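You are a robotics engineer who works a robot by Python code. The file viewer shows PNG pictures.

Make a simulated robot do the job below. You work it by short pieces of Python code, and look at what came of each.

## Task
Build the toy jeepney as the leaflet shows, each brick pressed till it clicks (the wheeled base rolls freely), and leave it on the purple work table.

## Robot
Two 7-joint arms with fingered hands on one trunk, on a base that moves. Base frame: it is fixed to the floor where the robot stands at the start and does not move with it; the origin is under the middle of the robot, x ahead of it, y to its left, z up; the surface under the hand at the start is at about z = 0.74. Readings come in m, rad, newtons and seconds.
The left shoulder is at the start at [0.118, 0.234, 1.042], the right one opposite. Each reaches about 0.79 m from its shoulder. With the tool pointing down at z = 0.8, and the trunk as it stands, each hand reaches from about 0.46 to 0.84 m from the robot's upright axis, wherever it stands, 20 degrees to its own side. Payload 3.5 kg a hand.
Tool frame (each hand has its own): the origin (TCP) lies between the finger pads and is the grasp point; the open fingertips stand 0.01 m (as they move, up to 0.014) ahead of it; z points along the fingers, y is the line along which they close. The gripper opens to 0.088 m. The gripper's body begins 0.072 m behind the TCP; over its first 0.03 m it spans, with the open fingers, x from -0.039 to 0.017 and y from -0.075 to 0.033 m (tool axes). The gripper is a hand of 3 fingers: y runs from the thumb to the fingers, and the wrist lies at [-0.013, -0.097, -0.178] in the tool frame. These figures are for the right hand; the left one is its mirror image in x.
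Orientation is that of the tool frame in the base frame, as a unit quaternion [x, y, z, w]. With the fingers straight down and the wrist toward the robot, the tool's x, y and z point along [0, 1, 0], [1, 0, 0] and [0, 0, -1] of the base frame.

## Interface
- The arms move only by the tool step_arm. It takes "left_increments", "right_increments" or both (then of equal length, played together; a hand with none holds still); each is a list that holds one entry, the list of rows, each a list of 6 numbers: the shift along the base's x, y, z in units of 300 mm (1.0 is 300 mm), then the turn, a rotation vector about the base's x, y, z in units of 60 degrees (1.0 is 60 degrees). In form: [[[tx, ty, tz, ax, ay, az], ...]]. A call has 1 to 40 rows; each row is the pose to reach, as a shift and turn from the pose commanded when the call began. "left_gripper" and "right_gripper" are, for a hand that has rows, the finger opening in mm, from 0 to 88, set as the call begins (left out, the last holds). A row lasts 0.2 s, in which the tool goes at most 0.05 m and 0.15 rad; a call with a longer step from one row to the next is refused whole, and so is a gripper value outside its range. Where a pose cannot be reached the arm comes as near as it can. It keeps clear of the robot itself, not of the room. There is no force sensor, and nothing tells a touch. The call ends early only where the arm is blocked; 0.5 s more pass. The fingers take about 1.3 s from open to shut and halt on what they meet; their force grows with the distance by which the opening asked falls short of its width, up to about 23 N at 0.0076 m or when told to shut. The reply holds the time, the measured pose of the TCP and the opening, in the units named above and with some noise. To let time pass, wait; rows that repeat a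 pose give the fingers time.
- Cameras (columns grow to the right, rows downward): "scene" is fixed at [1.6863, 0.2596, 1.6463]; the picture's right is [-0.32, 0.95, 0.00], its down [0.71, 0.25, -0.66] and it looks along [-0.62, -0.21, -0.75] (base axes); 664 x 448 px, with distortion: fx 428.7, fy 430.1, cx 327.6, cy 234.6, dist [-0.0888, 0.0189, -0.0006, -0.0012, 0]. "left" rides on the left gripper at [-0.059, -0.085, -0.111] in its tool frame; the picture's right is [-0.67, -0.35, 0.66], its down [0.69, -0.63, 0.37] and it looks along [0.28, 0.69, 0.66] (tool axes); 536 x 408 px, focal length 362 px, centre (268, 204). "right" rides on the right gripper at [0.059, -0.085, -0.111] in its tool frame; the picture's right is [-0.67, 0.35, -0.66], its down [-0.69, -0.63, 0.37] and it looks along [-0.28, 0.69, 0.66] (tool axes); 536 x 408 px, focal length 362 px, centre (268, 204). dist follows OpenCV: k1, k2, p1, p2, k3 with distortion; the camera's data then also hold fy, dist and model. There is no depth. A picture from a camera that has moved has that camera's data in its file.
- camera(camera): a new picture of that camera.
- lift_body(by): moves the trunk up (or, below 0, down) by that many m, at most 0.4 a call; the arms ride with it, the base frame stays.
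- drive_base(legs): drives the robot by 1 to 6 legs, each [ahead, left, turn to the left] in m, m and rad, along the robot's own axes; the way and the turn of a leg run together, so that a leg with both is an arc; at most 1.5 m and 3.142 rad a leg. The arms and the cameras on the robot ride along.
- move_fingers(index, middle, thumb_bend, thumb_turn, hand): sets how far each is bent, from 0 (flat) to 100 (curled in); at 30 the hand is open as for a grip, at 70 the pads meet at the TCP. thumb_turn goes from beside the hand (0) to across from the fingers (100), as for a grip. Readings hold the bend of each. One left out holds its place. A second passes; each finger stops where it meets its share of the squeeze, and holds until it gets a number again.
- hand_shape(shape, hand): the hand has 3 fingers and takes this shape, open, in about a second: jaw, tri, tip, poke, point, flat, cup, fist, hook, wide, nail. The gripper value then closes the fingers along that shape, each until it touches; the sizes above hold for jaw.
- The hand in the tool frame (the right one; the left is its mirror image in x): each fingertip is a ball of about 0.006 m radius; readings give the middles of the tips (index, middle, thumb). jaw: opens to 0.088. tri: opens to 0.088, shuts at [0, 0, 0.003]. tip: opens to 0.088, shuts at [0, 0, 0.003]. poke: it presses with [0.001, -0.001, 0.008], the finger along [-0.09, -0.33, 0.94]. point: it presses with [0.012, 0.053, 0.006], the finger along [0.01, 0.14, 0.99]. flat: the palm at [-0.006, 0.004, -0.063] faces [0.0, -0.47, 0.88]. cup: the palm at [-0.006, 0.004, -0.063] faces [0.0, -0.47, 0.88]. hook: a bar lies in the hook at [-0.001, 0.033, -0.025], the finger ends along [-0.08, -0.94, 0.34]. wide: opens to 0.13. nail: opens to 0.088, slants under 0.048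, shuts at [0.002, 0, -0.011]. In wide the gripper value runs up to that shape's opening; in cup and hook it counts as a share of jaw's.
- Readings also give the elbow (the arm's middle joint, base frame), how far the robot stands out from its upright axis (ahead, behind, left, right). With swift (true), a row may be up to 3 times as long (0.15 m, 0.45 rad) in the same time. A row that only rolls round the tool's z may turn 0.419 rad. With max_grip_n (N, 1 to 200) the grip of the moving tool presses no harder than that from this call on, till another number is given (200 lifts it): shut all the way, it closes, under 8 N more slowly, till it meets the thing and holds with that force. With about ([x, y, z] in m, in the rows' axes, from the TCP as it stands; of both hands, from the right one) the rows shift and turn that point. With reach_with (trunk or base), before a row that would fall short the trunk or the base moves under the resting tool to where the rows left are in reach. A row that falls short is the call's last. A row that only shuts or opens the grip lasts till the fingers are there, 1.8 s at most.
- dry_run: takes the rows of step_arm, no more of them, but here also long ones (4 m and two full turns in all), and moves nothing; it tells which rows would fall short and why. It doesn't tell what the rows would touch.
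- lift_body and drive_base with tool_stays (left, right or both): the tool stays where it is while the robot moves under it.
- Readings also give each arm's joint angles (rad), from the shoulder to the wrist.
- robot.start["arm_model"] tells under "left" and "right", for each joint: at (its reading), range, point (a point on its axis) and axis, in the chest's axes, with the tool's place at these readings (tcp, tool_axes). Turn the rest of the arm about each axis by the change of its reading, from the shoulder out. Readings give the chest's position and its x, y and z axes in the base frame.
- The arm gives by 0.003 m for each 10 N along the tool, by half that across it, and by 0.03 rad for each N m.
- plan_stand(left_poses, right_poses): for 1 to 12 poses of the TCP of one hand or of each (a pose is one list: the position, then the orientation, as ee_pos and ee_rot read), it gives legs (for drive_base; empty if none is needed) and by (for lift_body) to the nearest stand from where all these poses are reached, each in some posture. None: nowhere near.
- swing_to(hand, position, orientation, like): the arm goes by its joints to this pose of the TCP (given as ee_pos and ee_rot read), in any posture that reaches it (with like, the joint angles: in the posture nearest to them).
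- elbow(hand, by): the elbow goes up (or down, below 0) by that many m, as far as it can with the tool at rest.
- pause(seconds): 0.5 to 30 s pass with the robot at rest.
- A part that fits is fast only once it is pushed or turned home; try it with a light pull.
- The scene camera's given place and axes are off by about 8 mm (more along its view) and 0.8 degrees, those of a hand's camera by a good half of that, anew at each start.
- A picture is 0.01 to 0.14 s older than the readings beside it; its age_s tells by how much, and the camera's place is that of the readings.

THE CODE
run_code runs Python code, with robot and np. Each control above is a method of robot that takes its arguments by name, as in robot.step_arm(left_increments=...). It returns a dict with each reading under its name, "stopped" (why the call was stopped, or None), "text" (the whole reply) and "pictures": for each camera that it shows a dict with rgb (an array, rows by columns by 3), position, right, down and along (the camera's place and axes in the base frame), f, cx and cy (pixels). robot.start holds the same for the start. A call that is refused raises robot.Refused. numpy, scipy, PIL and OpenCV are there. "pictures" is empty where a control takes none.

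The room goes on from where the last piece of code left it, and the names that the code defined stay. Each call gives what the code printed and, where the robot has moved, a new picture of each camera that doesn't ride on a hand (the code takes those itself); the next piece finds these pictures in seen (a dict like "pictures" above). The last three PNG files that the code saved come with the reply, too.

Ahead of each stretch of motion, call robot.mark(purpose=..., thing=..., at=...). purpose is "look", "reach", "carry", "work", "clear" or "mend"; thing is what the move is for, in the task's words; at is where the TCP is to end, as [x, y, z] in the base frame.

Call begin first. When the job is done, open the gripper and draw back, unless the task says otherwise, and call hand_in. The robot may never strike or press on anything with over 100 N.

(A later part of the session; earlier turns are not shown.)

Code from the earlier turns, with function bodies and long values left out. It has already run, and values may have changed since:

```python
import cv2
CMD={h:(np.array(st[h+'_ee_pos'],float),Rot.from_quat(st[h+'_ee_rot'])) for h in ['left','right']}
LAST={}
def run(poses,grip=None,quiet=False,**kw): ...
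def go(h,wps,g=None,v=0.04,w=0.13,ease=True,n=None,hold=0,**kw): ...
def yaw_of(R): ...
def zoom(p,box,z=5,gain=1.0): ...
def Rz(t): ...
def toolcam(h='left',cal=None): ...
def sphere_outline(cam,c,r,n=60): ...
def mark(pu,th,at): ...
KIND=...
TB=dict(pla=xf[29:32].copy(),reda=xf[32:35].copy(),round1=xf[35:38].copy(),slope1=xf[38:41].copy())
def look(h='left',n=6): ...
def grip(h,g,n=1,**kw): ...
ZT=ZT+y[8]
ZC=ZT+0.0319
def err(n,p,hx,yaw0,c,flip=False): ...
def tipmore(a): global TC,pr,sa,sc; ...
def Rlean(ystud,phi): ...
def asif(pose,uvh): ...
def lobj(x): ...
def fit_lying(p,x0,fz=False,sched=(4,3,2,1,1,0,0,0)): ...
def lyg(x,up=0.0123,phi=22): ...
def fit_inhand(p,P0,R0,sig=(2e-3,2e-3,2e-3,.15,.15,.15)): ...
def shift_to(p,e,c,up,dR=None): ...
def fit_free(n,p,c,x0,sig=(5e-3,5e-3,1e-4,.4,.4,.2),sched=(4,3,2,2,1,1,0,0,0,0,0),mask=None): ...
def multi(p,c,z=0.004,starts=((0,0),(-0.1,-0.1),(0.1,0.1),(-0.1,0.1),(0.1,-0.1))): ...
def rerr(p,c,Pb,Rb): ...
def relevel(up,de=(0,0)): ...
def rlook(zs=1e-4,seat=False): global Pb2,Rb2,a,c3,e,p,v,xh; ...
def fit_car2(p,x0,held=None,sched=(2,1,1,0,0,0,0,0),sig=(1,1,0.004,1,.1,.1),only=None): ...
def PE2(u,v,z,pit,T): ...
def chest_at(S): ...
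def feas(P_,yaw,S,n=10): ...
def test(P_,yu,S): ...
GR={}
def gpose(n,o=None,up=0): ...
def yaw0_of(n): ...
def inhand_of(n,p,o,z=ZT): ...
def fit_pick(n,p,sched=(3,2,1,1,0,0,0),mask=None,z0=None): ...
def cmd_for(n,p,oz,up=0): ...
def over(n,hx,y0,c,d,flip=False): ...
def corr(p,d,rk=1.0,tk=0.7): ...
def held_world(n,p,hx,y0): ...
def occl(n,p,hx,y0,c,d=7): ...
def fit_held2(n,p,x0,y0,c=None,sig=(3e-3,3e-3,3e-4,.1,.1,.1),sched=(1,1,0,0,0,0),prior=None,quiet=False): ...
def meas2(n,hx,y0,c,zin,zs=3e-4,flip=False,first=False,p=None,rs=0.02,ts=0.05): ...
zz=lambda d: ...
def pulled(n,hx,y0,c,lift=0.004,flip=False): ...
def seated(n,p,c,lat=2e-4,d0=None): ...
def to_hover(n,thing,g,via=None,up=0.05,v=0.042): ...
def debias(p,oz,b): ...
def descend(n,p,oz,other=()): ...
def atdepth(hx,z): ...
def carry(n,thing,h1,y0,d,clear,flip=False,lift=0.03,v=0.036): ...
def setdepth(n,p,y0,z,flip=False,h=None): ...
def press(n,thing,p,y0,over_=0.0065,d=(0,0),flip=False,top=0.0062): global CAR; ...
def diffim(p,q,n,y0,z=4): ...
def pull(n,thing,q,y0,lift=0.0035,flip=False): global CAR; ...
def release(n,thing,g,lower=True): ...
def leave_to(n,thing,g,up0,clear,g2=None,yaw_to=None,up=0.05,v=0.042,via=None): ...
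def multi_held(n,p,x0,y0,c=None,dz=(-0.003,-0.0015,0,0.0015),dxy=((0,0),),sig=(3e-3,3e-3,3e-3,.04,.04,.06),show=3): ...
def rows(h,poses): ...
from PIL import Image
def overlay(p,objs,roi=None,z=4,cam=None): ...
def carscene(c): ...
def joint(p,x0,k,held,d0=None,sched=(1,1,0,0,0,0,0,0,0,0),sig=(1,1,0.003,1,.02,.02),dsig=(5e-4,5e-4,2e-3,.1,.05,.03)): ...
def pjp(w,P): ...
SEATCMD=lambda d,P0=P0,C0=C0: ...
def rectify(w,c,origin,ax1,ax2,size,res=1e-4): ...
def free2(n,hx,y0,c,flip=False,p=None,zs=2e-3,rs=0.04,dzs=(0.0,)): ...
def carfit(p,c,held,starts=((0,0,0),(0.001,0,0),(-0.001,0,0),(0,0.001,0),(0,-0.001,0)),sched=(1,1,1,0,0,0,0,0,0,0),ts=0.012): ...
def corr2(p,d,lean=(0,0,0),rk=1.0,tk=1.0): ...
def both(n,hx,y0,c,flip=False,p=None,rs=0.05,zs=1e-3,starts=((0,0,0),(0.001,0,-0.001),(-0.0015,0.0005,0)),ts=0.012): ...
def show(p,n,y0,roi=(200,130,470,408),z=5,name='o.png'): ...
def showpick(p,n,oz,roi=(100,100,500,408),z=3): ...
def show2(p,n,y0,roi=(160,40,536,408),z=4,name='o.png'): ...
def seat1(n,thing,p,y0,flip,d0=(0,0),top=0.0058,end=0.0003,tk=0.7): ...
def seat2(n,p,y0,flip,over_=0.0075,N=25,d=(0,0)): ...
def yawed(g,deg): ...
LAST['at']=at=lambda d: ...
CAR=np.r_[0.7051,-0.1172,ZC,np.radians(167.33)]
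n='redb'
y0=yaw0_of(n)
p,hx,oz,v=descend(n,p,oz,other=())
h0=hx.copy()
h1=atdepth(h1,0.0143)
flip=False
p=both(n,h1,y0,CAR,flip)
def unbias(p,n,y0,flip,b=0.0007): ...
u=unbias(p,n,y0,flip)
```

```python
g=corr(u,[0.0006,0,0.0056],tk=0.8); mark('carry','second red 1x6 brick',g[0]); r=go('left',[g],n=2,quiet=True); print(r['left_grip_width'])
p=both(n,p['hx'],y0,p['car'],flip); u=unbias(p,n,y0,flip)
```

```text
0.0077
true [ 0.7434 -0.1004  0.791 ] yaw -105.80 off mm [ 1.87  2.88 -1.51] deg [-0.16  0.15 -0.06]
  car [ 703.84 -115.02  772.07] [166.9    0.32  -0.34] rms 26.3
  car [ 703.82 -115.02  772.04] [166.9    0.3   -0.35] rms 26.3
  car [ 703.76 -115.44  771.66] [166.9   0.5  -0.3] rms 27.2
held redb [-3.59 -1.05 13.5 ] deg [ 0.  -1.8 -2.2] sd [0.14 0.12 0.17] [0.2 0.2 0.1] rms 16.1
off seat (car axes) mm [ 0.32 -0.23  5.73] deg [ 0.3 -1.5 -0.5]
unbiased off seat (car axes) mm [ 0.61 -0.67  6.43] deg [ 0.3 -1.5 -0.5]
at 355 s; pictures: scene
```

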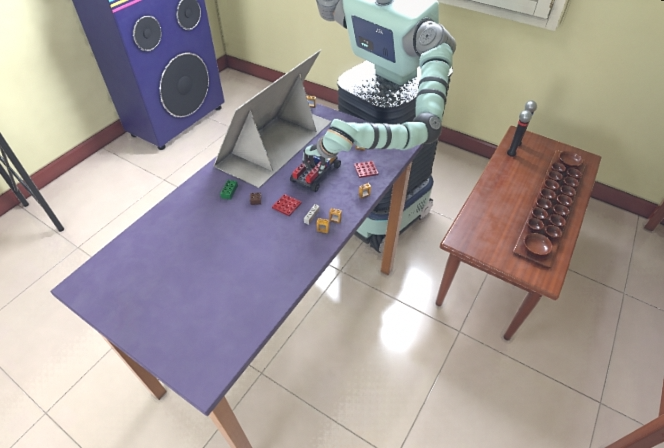

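```python
print((np.array(p['tips'])*1e3).round(1).tolist())
u=unbias(p,n,y0,flip,0.0004); u['e'][0]=0
q=seat1(n,'second red 1x6 brick',u,y0,flip,d0=(0.0002,0),top=0.0052,end=0.0010,tk=0.85); u=unbias(q,n,y0,flip,0.0005); show2(q,n,y0)
```

```text
[[-6.8, 9.4, 2.5], [7.7, 7.7, 2.5], [-2.2, -13.1, 2.5]]
unbiased off seat (car axes) mm [ 0.49 -0.48  6.13] deg [ 0.3 -1.5 -0.5]
0.0077 None
true [ 0.7445 -0.1023  0.7888] yaw -105.32 off mm [3.39 1.36 1.39] deg [-0.16 -0.05 -0.08]
  car [ 705.25 -116.48  772.5 ] [167.     0.29  -0.38] rms 26.5
  car [ 705.26 -116.54  772.45] [166.96   0.31  -0.36] rms 26.7
  car [ 705.26 -116.49  772.48] [166.96   0.3   -0.38] rms 26.7
held redb [-3.39 -1.06 13.06] deg [ 0.2 -1.8 -2.2] sd [0.14 0.13 0.2 ] [0.2 0.2 0.1] rms 14.8
off seat (car axes) mm [-0.04  0.31  3.53] deg [-0.1  0.  -0.1]
unbiased off seat (car axes) mm [ 0.18 -0.    4.02] deg [-0.1  0.  -0.1]
at 356 s; pictures: scene, o.png
```

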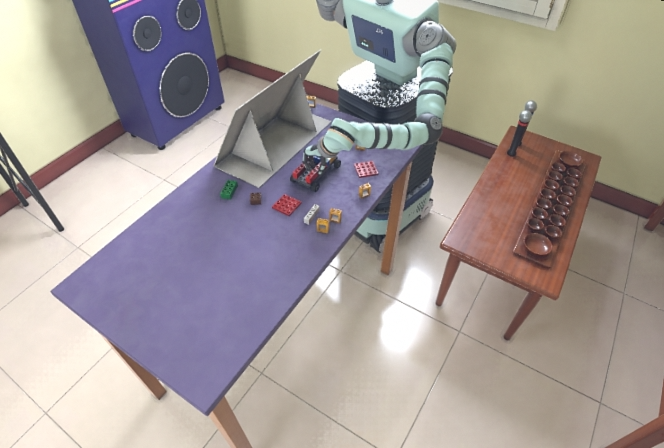

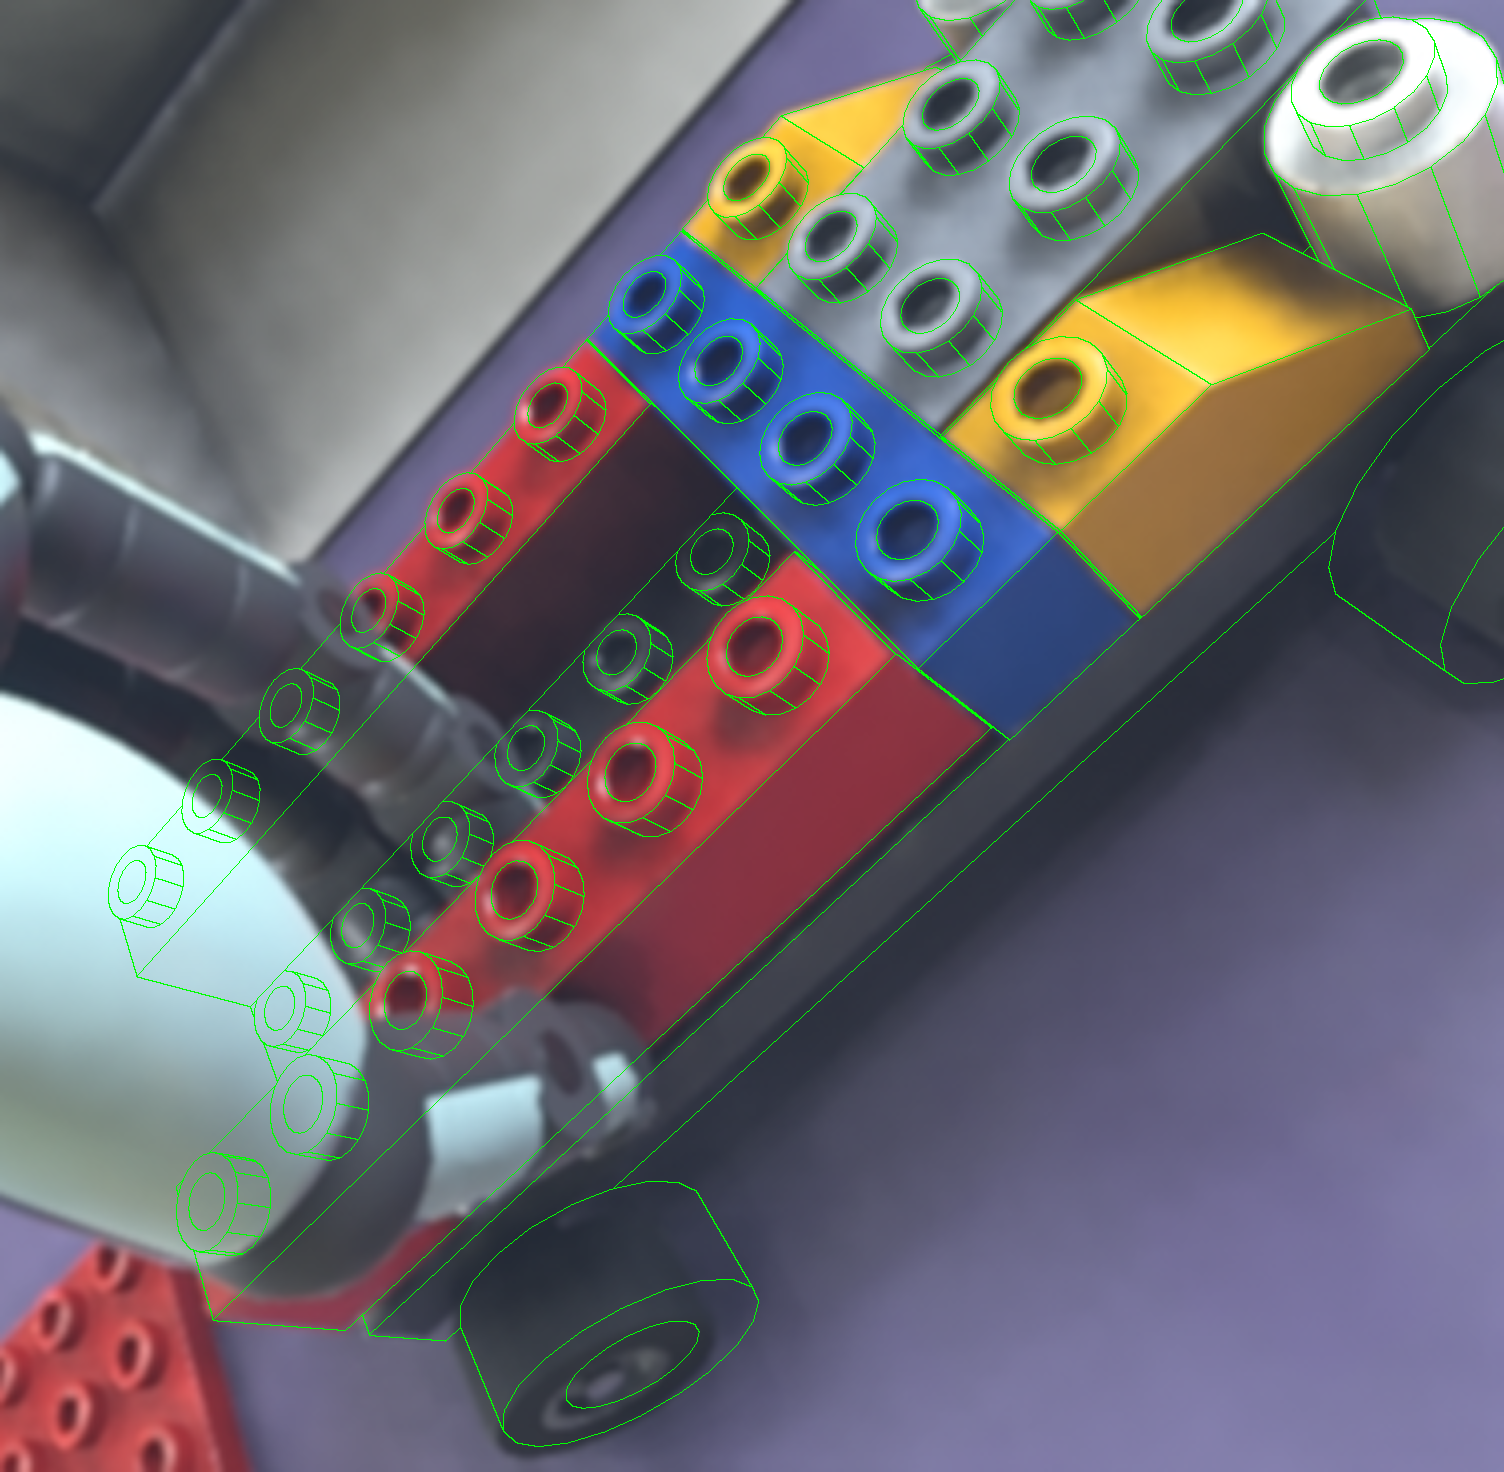

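```python
q2=seat2(n,q,y0,flip,over_=0.0068,d=(0.0,-0.0003),N=None); u=unbias(q2,n,y0,flip,0.0005); show2(q2,n,y0)
```

```text
0.0082 None
true [ 0.7429 -0.1027  0.7841] yaw -105.24 off mm [1.61 0.74 4.49] deg [-0.31 -0.1   0.  ]
  car [ 703.83 -116.51  771.92] [167.09   0.36  -0.29] rms 26.9
  car [ 703.83 -116.55  771.89] [167.05   0.39  -0.3 ] rms 27.0
  car [ 703.86 -116.55  771.89] [167.04   0.35  -0.28] rms 27.2
held redb [-3.18 -1.29 12.37] deg [ 0.3 -1.6 -2.2] sd [0.11 0.11 0.16] [0.2 0.2 0.1] rms 15.0
off seat (car axes) mm [-0.15  0.51  0.06] deg [-0.2  0.2 -0.1]
unbiased off seat (car axes) mm [0.07 0.19 0.56] deg [-0.2  0.2 -0.1]
at 357 s; pictures: scene, o.png
```

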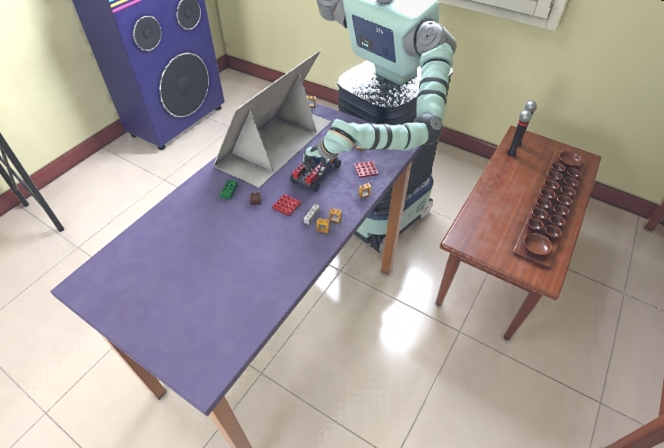

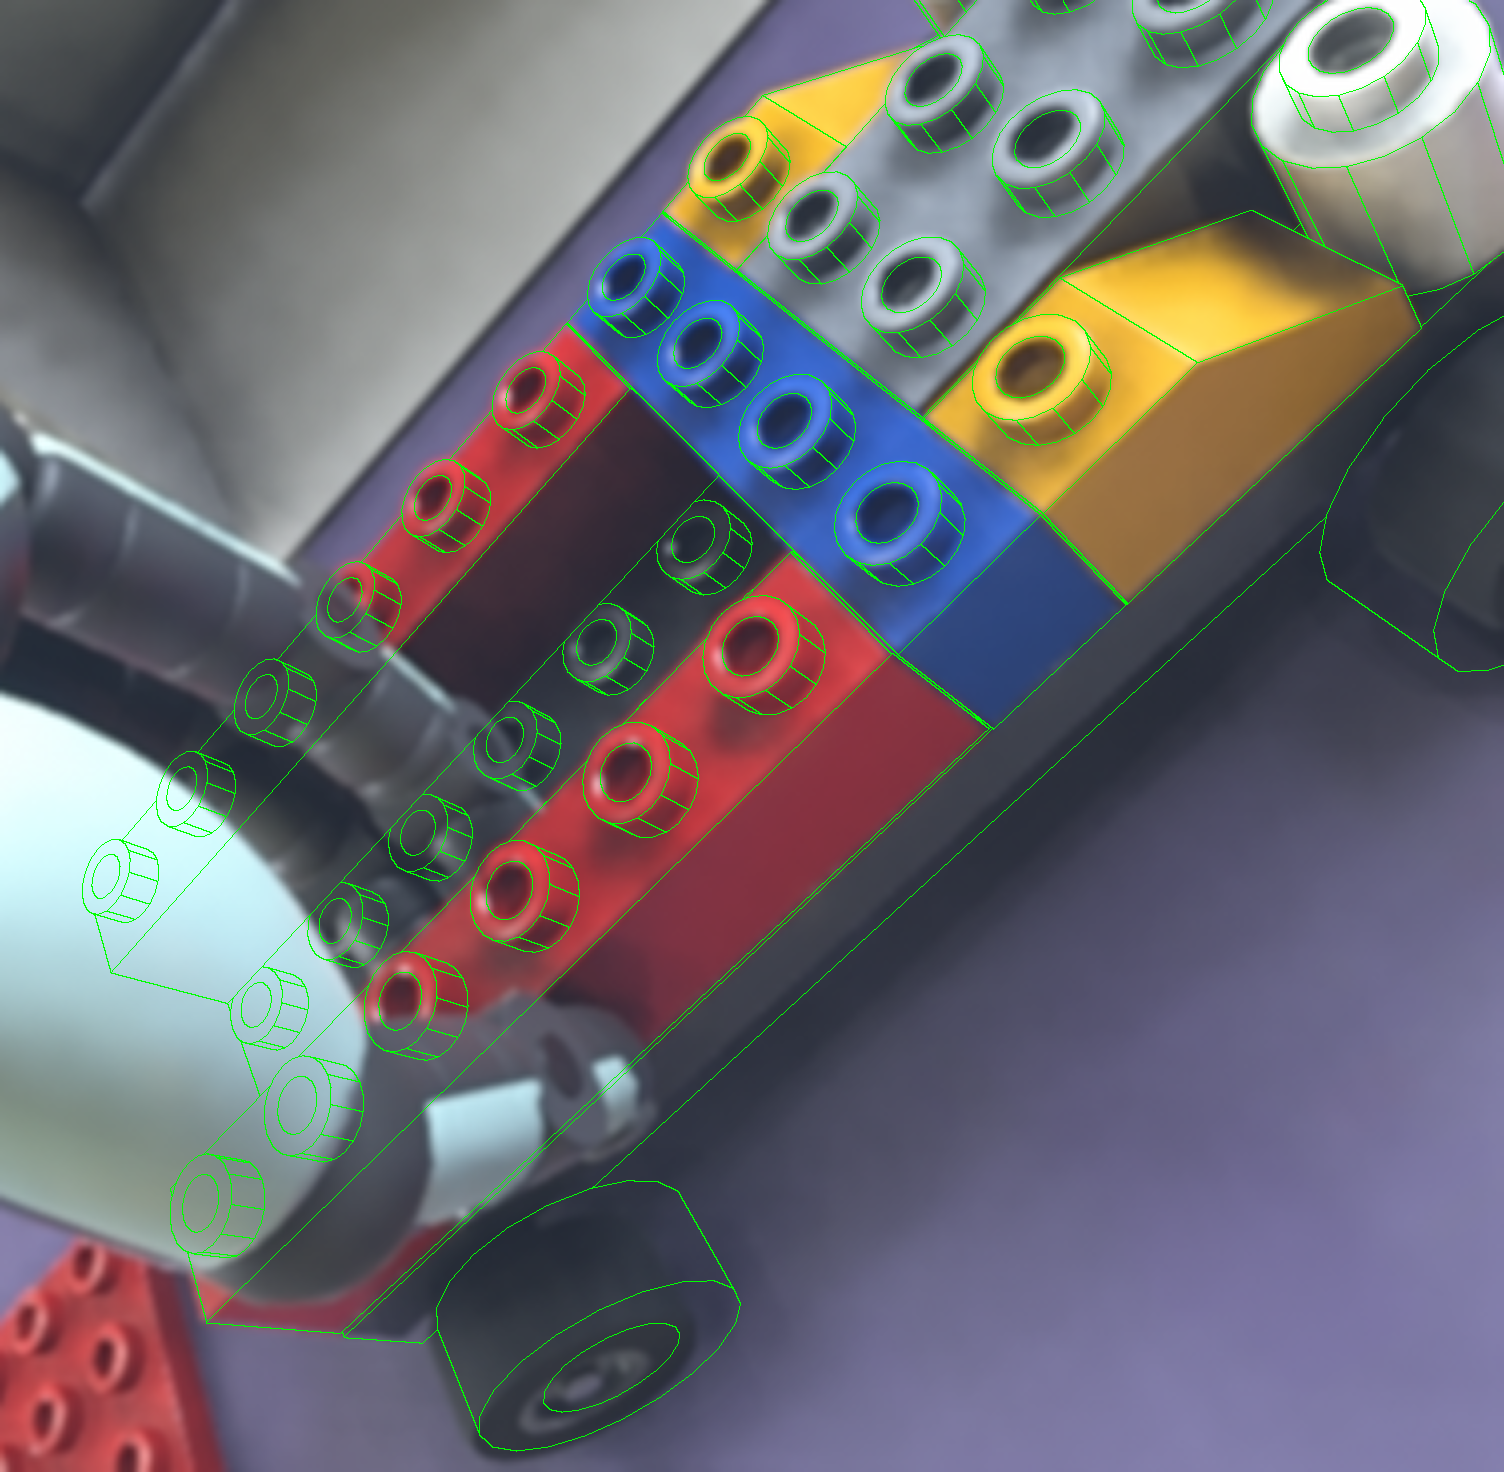

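```python
at=LAST['at']; r=run({'left':[at([0,-0.0003,-0.0095])]},quiet=True)
q3=both(n,q2['hx'],y0,q2['car'],flip)
ims=[]
for w_ in (q,q2,q3):
    ims.append(np.vstack([zoom(w_,(350,170,430,240),7,1.3),zoom(w_,(205,335,285,390),7,1.9)]))
Image.fromarray(np.hstack(ims)).save('o.png')
```

```text
true [ 0.7426 -0.1021  0.7836] yaw -105.21 off mm [1.32 1.3  6.65] deg [-0.45 -0.13  0.04]
  car [ 703.64 -115.76  771.81] [167.08   0.47  -0.38] rms 27.0
  car [ 703.69 -115.74  771.87] [167.06   0.45  -0.31] rms 27.2
  car [ 703.66 -115.82  771.77] [167.03   0.47  -0.35] rms 27.3
held redb [-3.2  -1.61 11.9 ] deg [-0.4 -1.8 -2.2] sd [0.14 0.14 0.18] [0.2 0.2 0.2] rms 15.1
off seat (car axes) mm [-0.08  0.42  0.18] deg [ 0.5  0.1 -0.1]
at 358 s; pictures: scene, o.png
```

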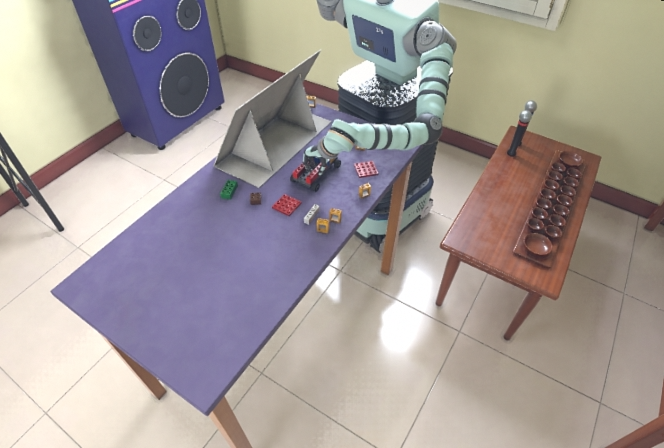

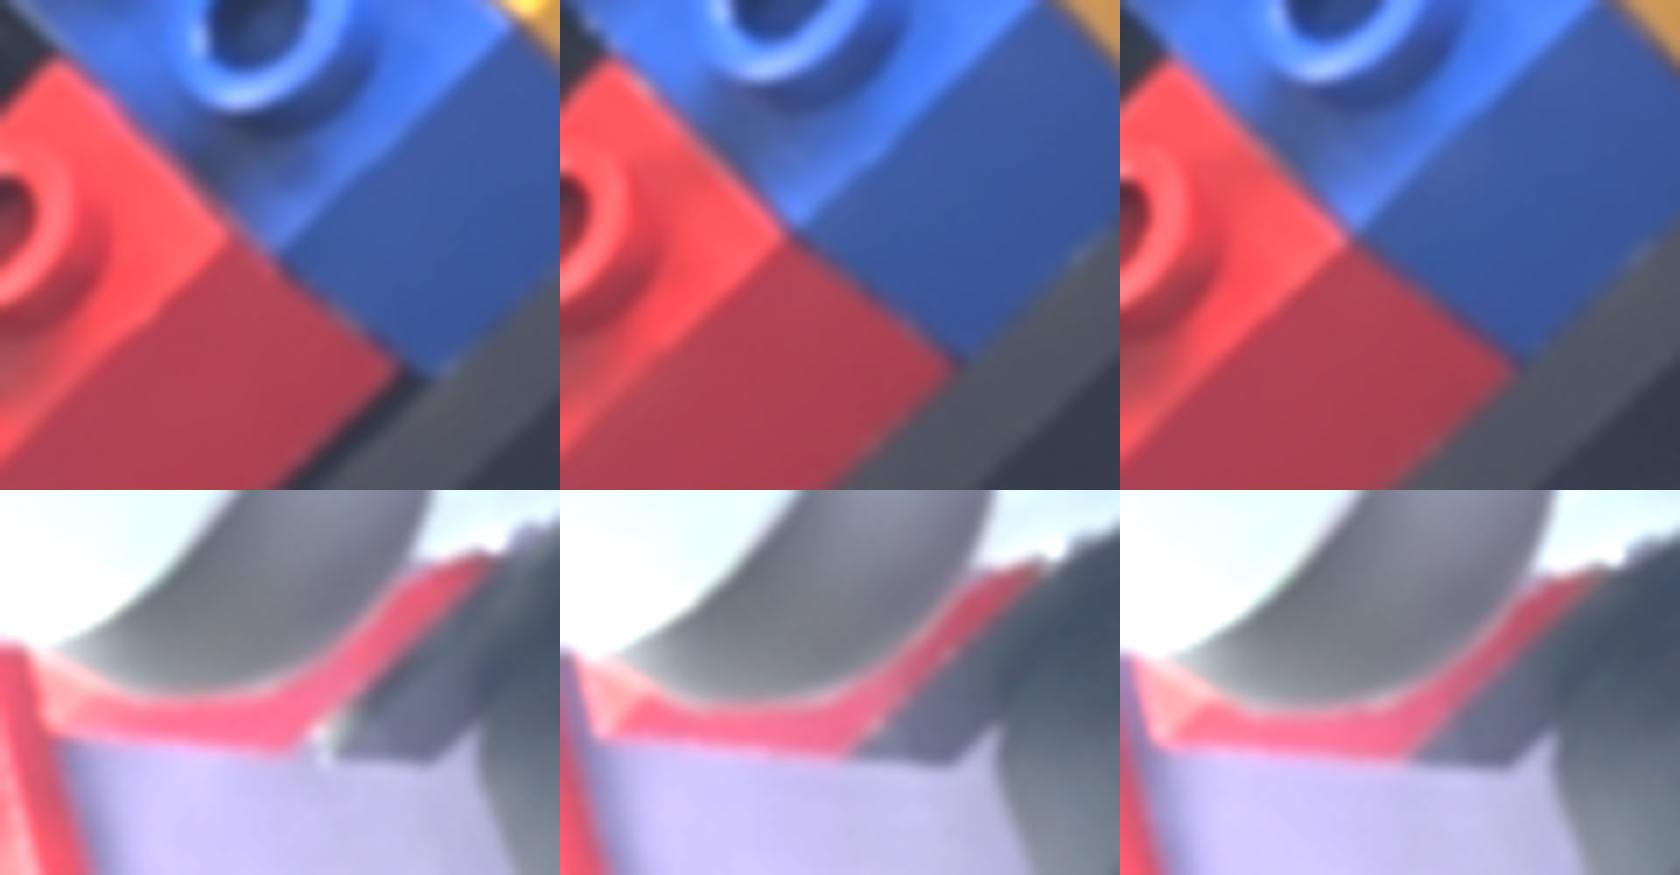

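```python
CAR=np.r_[0.7038,-0.1162,ZC,np.radians(167.1)]
LAST['rest']=(CMD['left'][0]+[0,0,0.0092],CMD['left'][1]); LAST['thing']='second red 1x6 brick'
release('redb','second red 1x6 brick',30)
GR['bplate']=(0.0022,0,0.0095,90); n='bplate'; y0=yaw0_of(n); print(y0)
p,o,oz,v=leave_to(n,'blue 2x3 plate',30,0.028,0.828,g2=46)
showpick(p,n,oz)
```

```text
-180.0
9 every row is in reach
[0.887, 0.864, -0.511, 2.07, 2.236, -1.864, -0.257] None 0.0448 362.9
true [ 0.5213 -0.0791  0.7963] yaw -140.62 off mm [ 1.47  2.36 -2.87] deg [ 0.   -0.1  -0.02]
bplate moved mm [-0.5 -0.3] yaw 129.3 rms 13.5 | free z -1.47 +- 0.41 rms 13.1
at 363 s; pictures: scene, o.png
```

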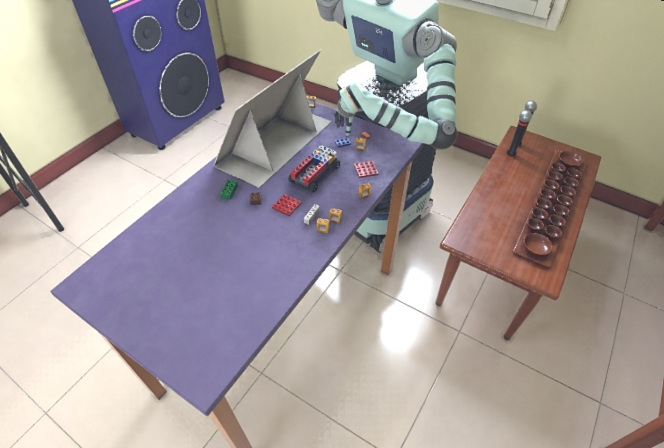

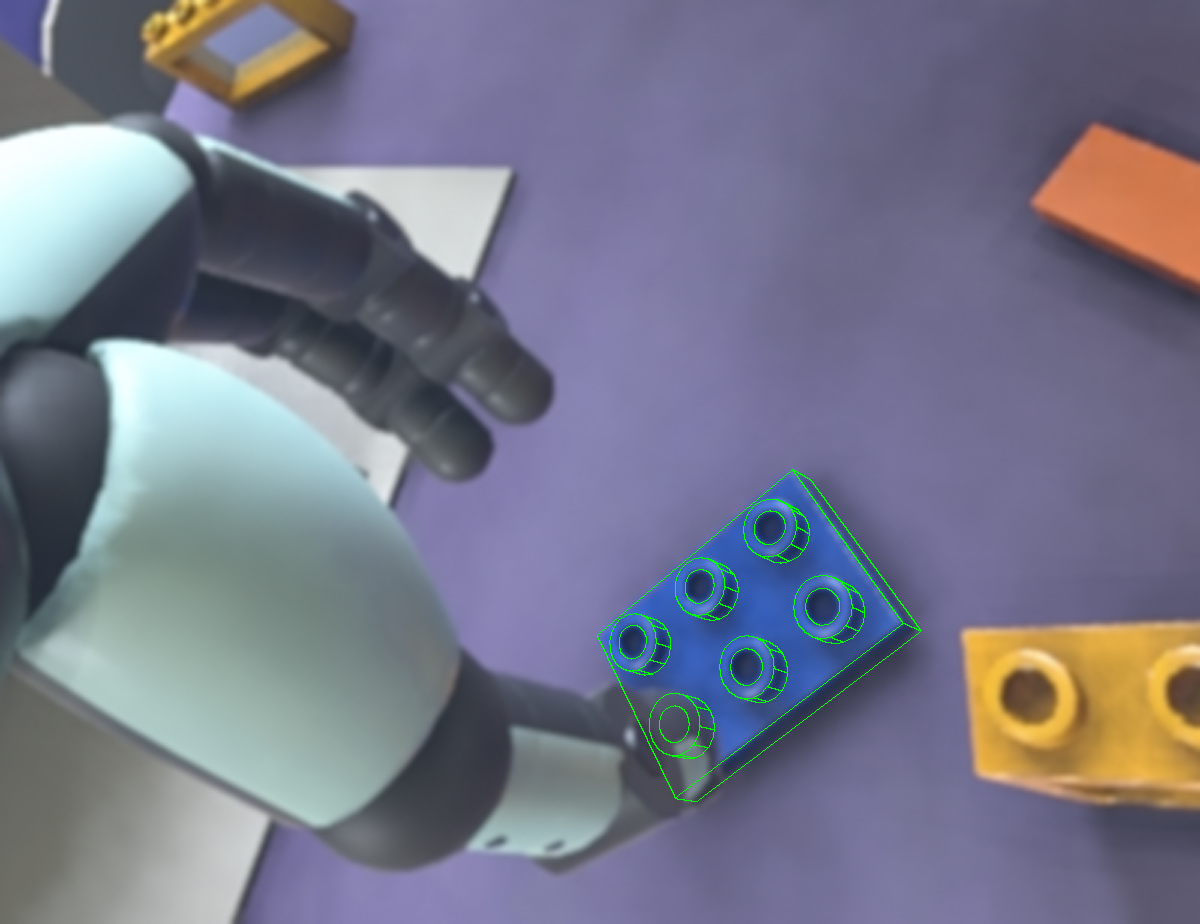

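```python
GR['bplate']=(0.0022,0,0.0102,90)
p,hx,oz,v=descend(n,p,oz,other=('tile','w1'))
print((np.array(p['tips'])*1e3).round(1).tolist())
showpick(p,n,oz,roi=(160,130,500,408),z=4)
```

```text
true [ 0.5207 -0.0814  0.7507] yaw -140.53 off mm [ 1.3   0.7  -0.52] deg [0.02 0.2  0.13]
bplate moved mm [ 0.4 -2.8] yaw 129.4 rms 13.8 | free z 0.48 +- 0.28 rms 13.4
in hand [ 2.95 -0.4  10.59] [ 0.2  0.2 -0.1] reading z 11.1 cmd z 11.6
tile moved mm [-1.  -1.4] yaw 52.0 rms 11.5 | free z -0.03 +- 0.28 rms 11.4
w1 moved mm [ 0.5 -0.2] yaw 96.1 rms 19.2 | free z 0.33 +- 0.1 rms 18.2
[[-4.4, 27.8, 2.9], [8.5, 29.1, 3.3], [0.2, -28.9, 2.8]]
at 364 s; pictures: scene, o.png
```

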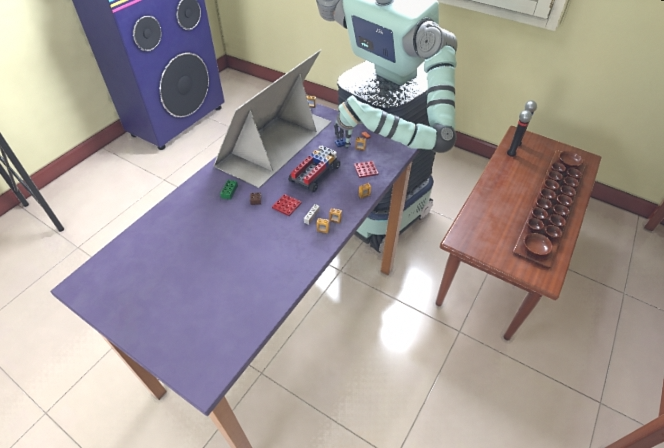

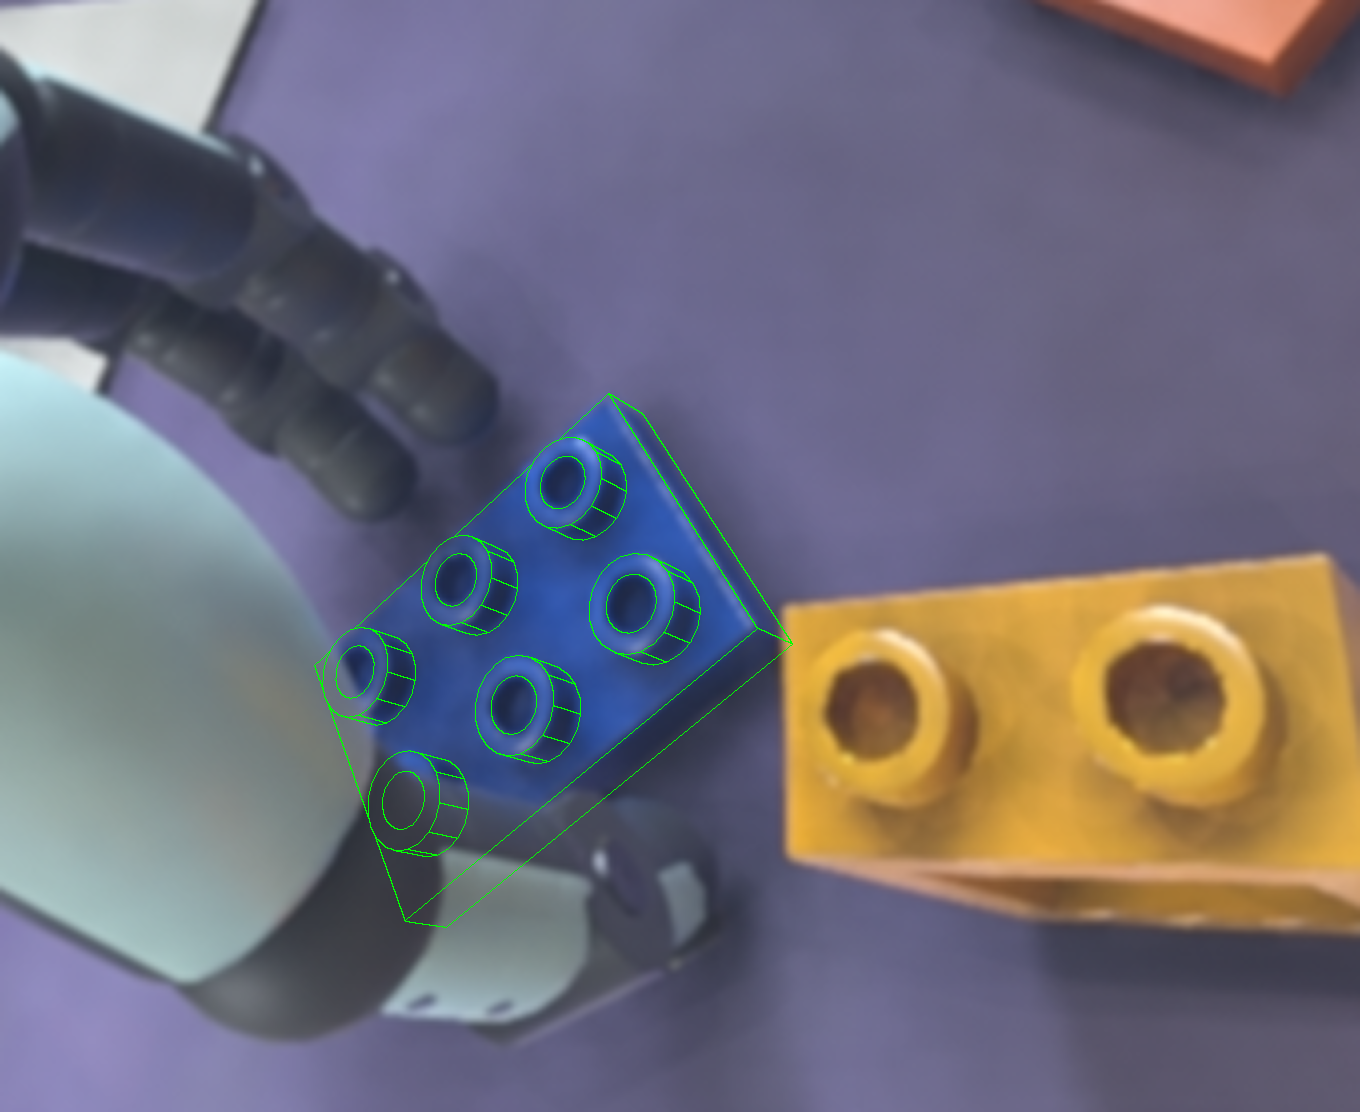

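```python
g=(CMD['left'][0]+p['R'].apply([0.0005,0,0.0017]),CMD['left'][1]); go('left',[g],n=1,quiet=True)
r=grip('left',0,max_grip_n=11)
p=look('left',12); h0=hx.copy(); h0[2]=0.009
h1,v=multi_held(n,p,h0,y0,dz=(-0.001,0,0.001),dxy=((0,0),(0,0.0015),(0,-0.0015)))
print('reading depth',(p['pos'][2]-ZT)*1e3)
p['hx']=h1; show(p,n,y0,roi=(200,190,400,380),z=6)
```

```text
w 0.0344 tips [[-5.4, 21.0, 2.8], [8.7, 20.8, 3.5], [-0.2, -25.4, 2.9]] t 365.3
true [ 0.5214 -0.0798  0.7479] yaw -140.64 off mm [ 1.73  2.68 -1.66] deg [0.2  0.14 0.02]
  rms 14.2 [ 2.26 -0.22 10.17] [ 0.1  0.6 -0.4]
  rms 14.2 [ 2.07 -0.48  9.86] [ 0.3  0.4 -0.3]
  rms 14.2 [ 2.05 -0.51  9.84] [ 0.3  0.3 -0.3]
reading depth 8.234747840504486
at 365 s; pictures: scene, o.png
```

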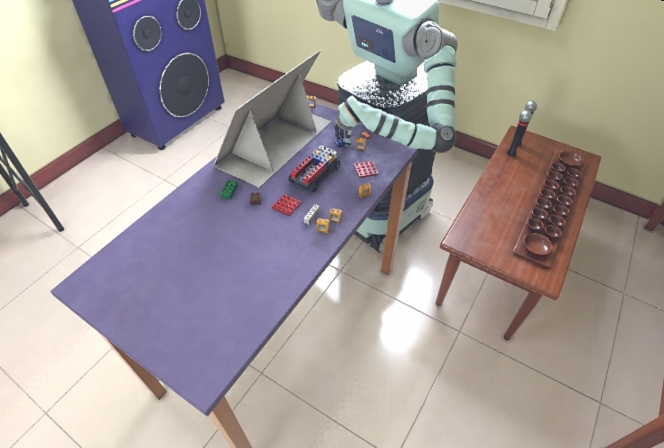

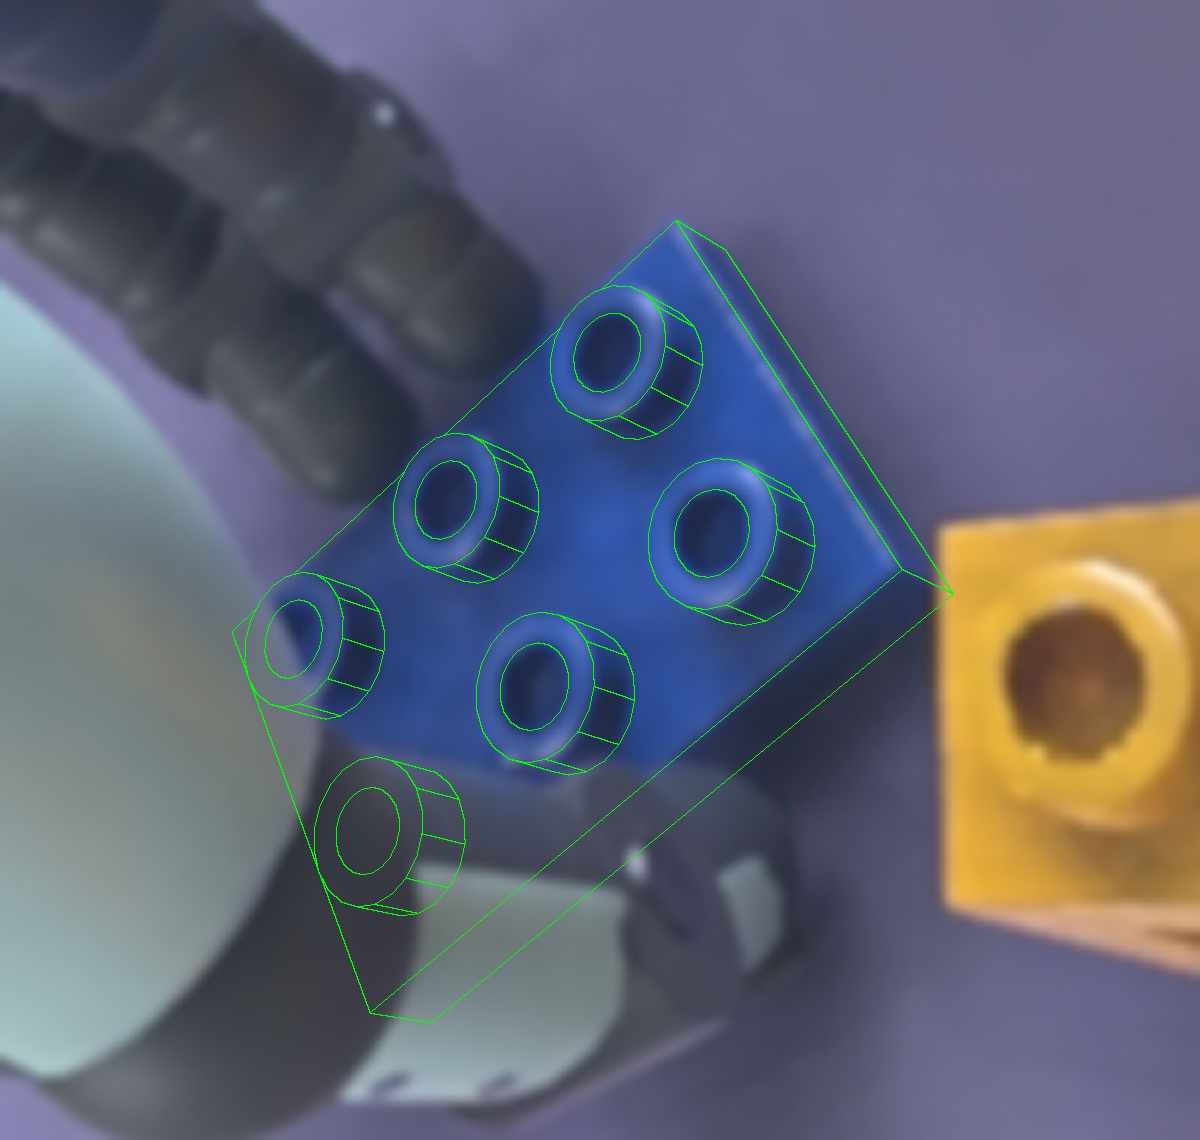

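```python
g=(CMD['left'][0]+[0,0,0.0008],CMD['left'][1]); r=run({'left':[g,g]},{'left':0},quiet=True,max_grip_n=12); print(r['left_grip_width'],(np.array(r['left_fingertips'])*1e3).round(1).tolist())
p0_=p; p=look('left',12)
h1,v=multi_held(n,p,h1,y0,dz=(-0.001,0,0.001),dxy=((0,0),(0,0.0015),(0,-0.0015)))
print('reading depth',(p['pos'][2]-ZT)*1e3)
p['hx']=h1; Image.fromarray(np.hstack([zoom(w_,(220,200,370,400),5,1.4) for w_ in (p0_,p)])).save('o.png')
```

```text
0.0244 [[-5.2, 14.0, 1.8], [9.3, 15.5, 1.9], [-0.9, -17.5, 1.7]]
true [ 0.5204 -0.0817  0.7526] yaw -140.54 off mm [0.68 0.8  2.32] deg [0.08 0.1  0.12]
  rms 16.9 [ 2.39 -1.13 13.47] [ 0.2  0.2 -2.4]
  rms 17.5 [ 3.51 -0.22 14.79] [ 0.   1.9 -3.1]
  rms 18.2 [ 4.01 -0.19 14.82] [ 0.4  3.3 -3.4]
reading depth 13.021522910263483
at 366 s; pictures: scene, o.png
```

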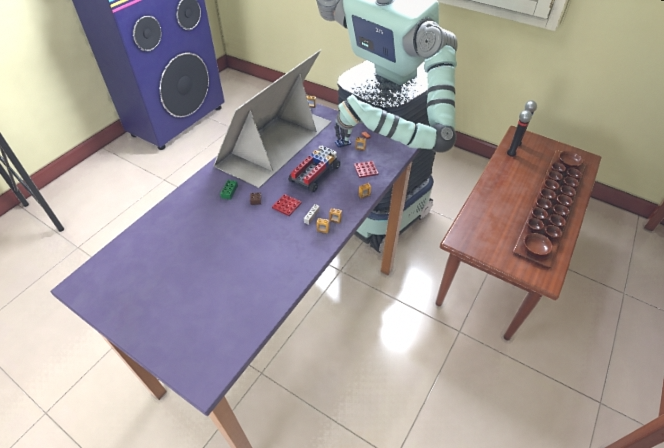

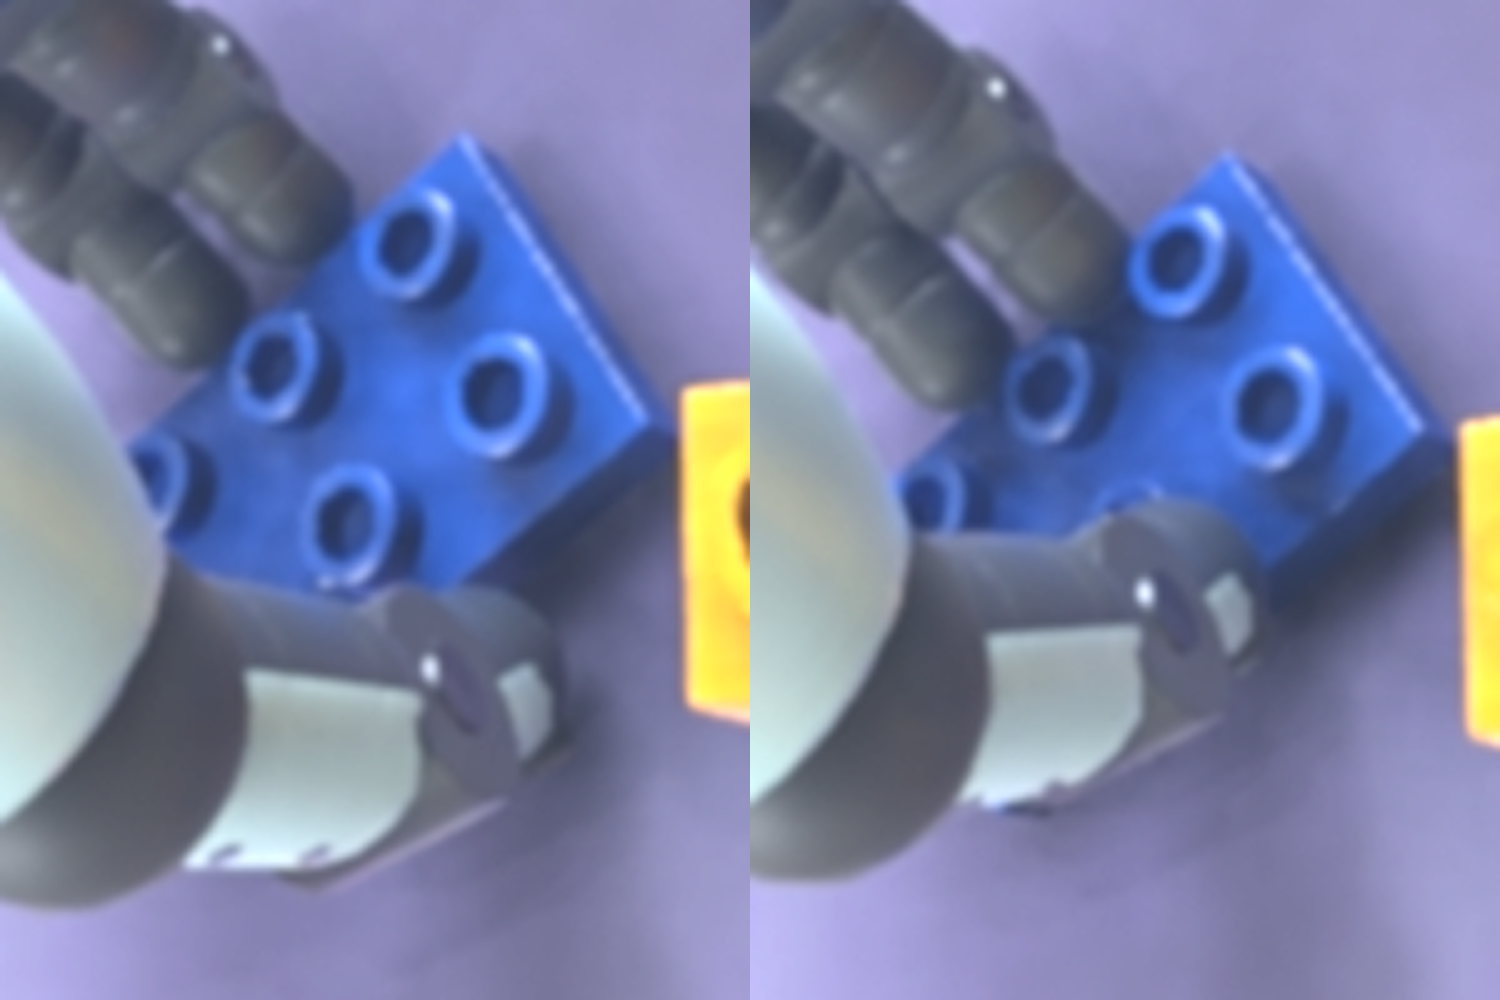

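```python
c0=CMD['left']; mark('mend','blue 2x3 plate',c0[0])
r=run({'left':[(c0[0]+[0,0,0.004],c0[1]),(c0[0]+[0,0,0.004],c0[1]),(c0[0]+[0,0,0.0005],c0[1])]},{'left':39},quiet=True); print(r['left_grip_width'],(np.array(r['left_fingertips'])*1e3).round(1).tolist())
p=look('left',16); TB[n]=oz[:3].copy(); o,oz,v=fit_pick(n,p,z0=ZT+p['off'][2]); hx=inhand_of(n,p,oz,oz[3]); print('in hand',(hx[:3]*1e3).round(2),np.degrees(hx[3:]).round(1),'reading z',round((p['pos'][2]-ZT)*1e3,1),'cmd z',round((CMD['left'][0][2]-ZT)*1e3,1))
a_,b_=overlay(p,[(n,KIND[n],np.r_[oz[:2],oz[3]],Rz(oz[2]))],roi=(220,200,380,400),z=5)
for t_ in p['tips']:
    u_=sphere_outline(toolcam('left'),np.array(t_),0.006); cv2.polylines(b_,[((u_-[220,200]+0.5)*5).astype(np.int32)],True,(255,255,0))
Image.fromarray(np.hstack([np.clip(a_*1.4,0,255).astype(np.uint8),b_])).save('o.png')
```

```text
0.0373 [[-5.8, 26.4, 4.0], [9.2, 24.8, 3.5], [0.0, -26.1, 2.4]]
true [ 0.5207 -0.0806  0.7489] yaw -140.55 off mm [ 1.01  1.92 -1.91] deg [0.03 0.28 0.11]
bplate moved mm [-0.5 -0.2] yaw 131.0 rms 14.0 | free z -0.9 +- 0.3 rms 13.8
in hand [ 2.97  0.   10.17] [ 0.2  0.2 -1.6] reading z 9.3 cmd z 11.2
at 367 s; pictures: scene, o.png
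```

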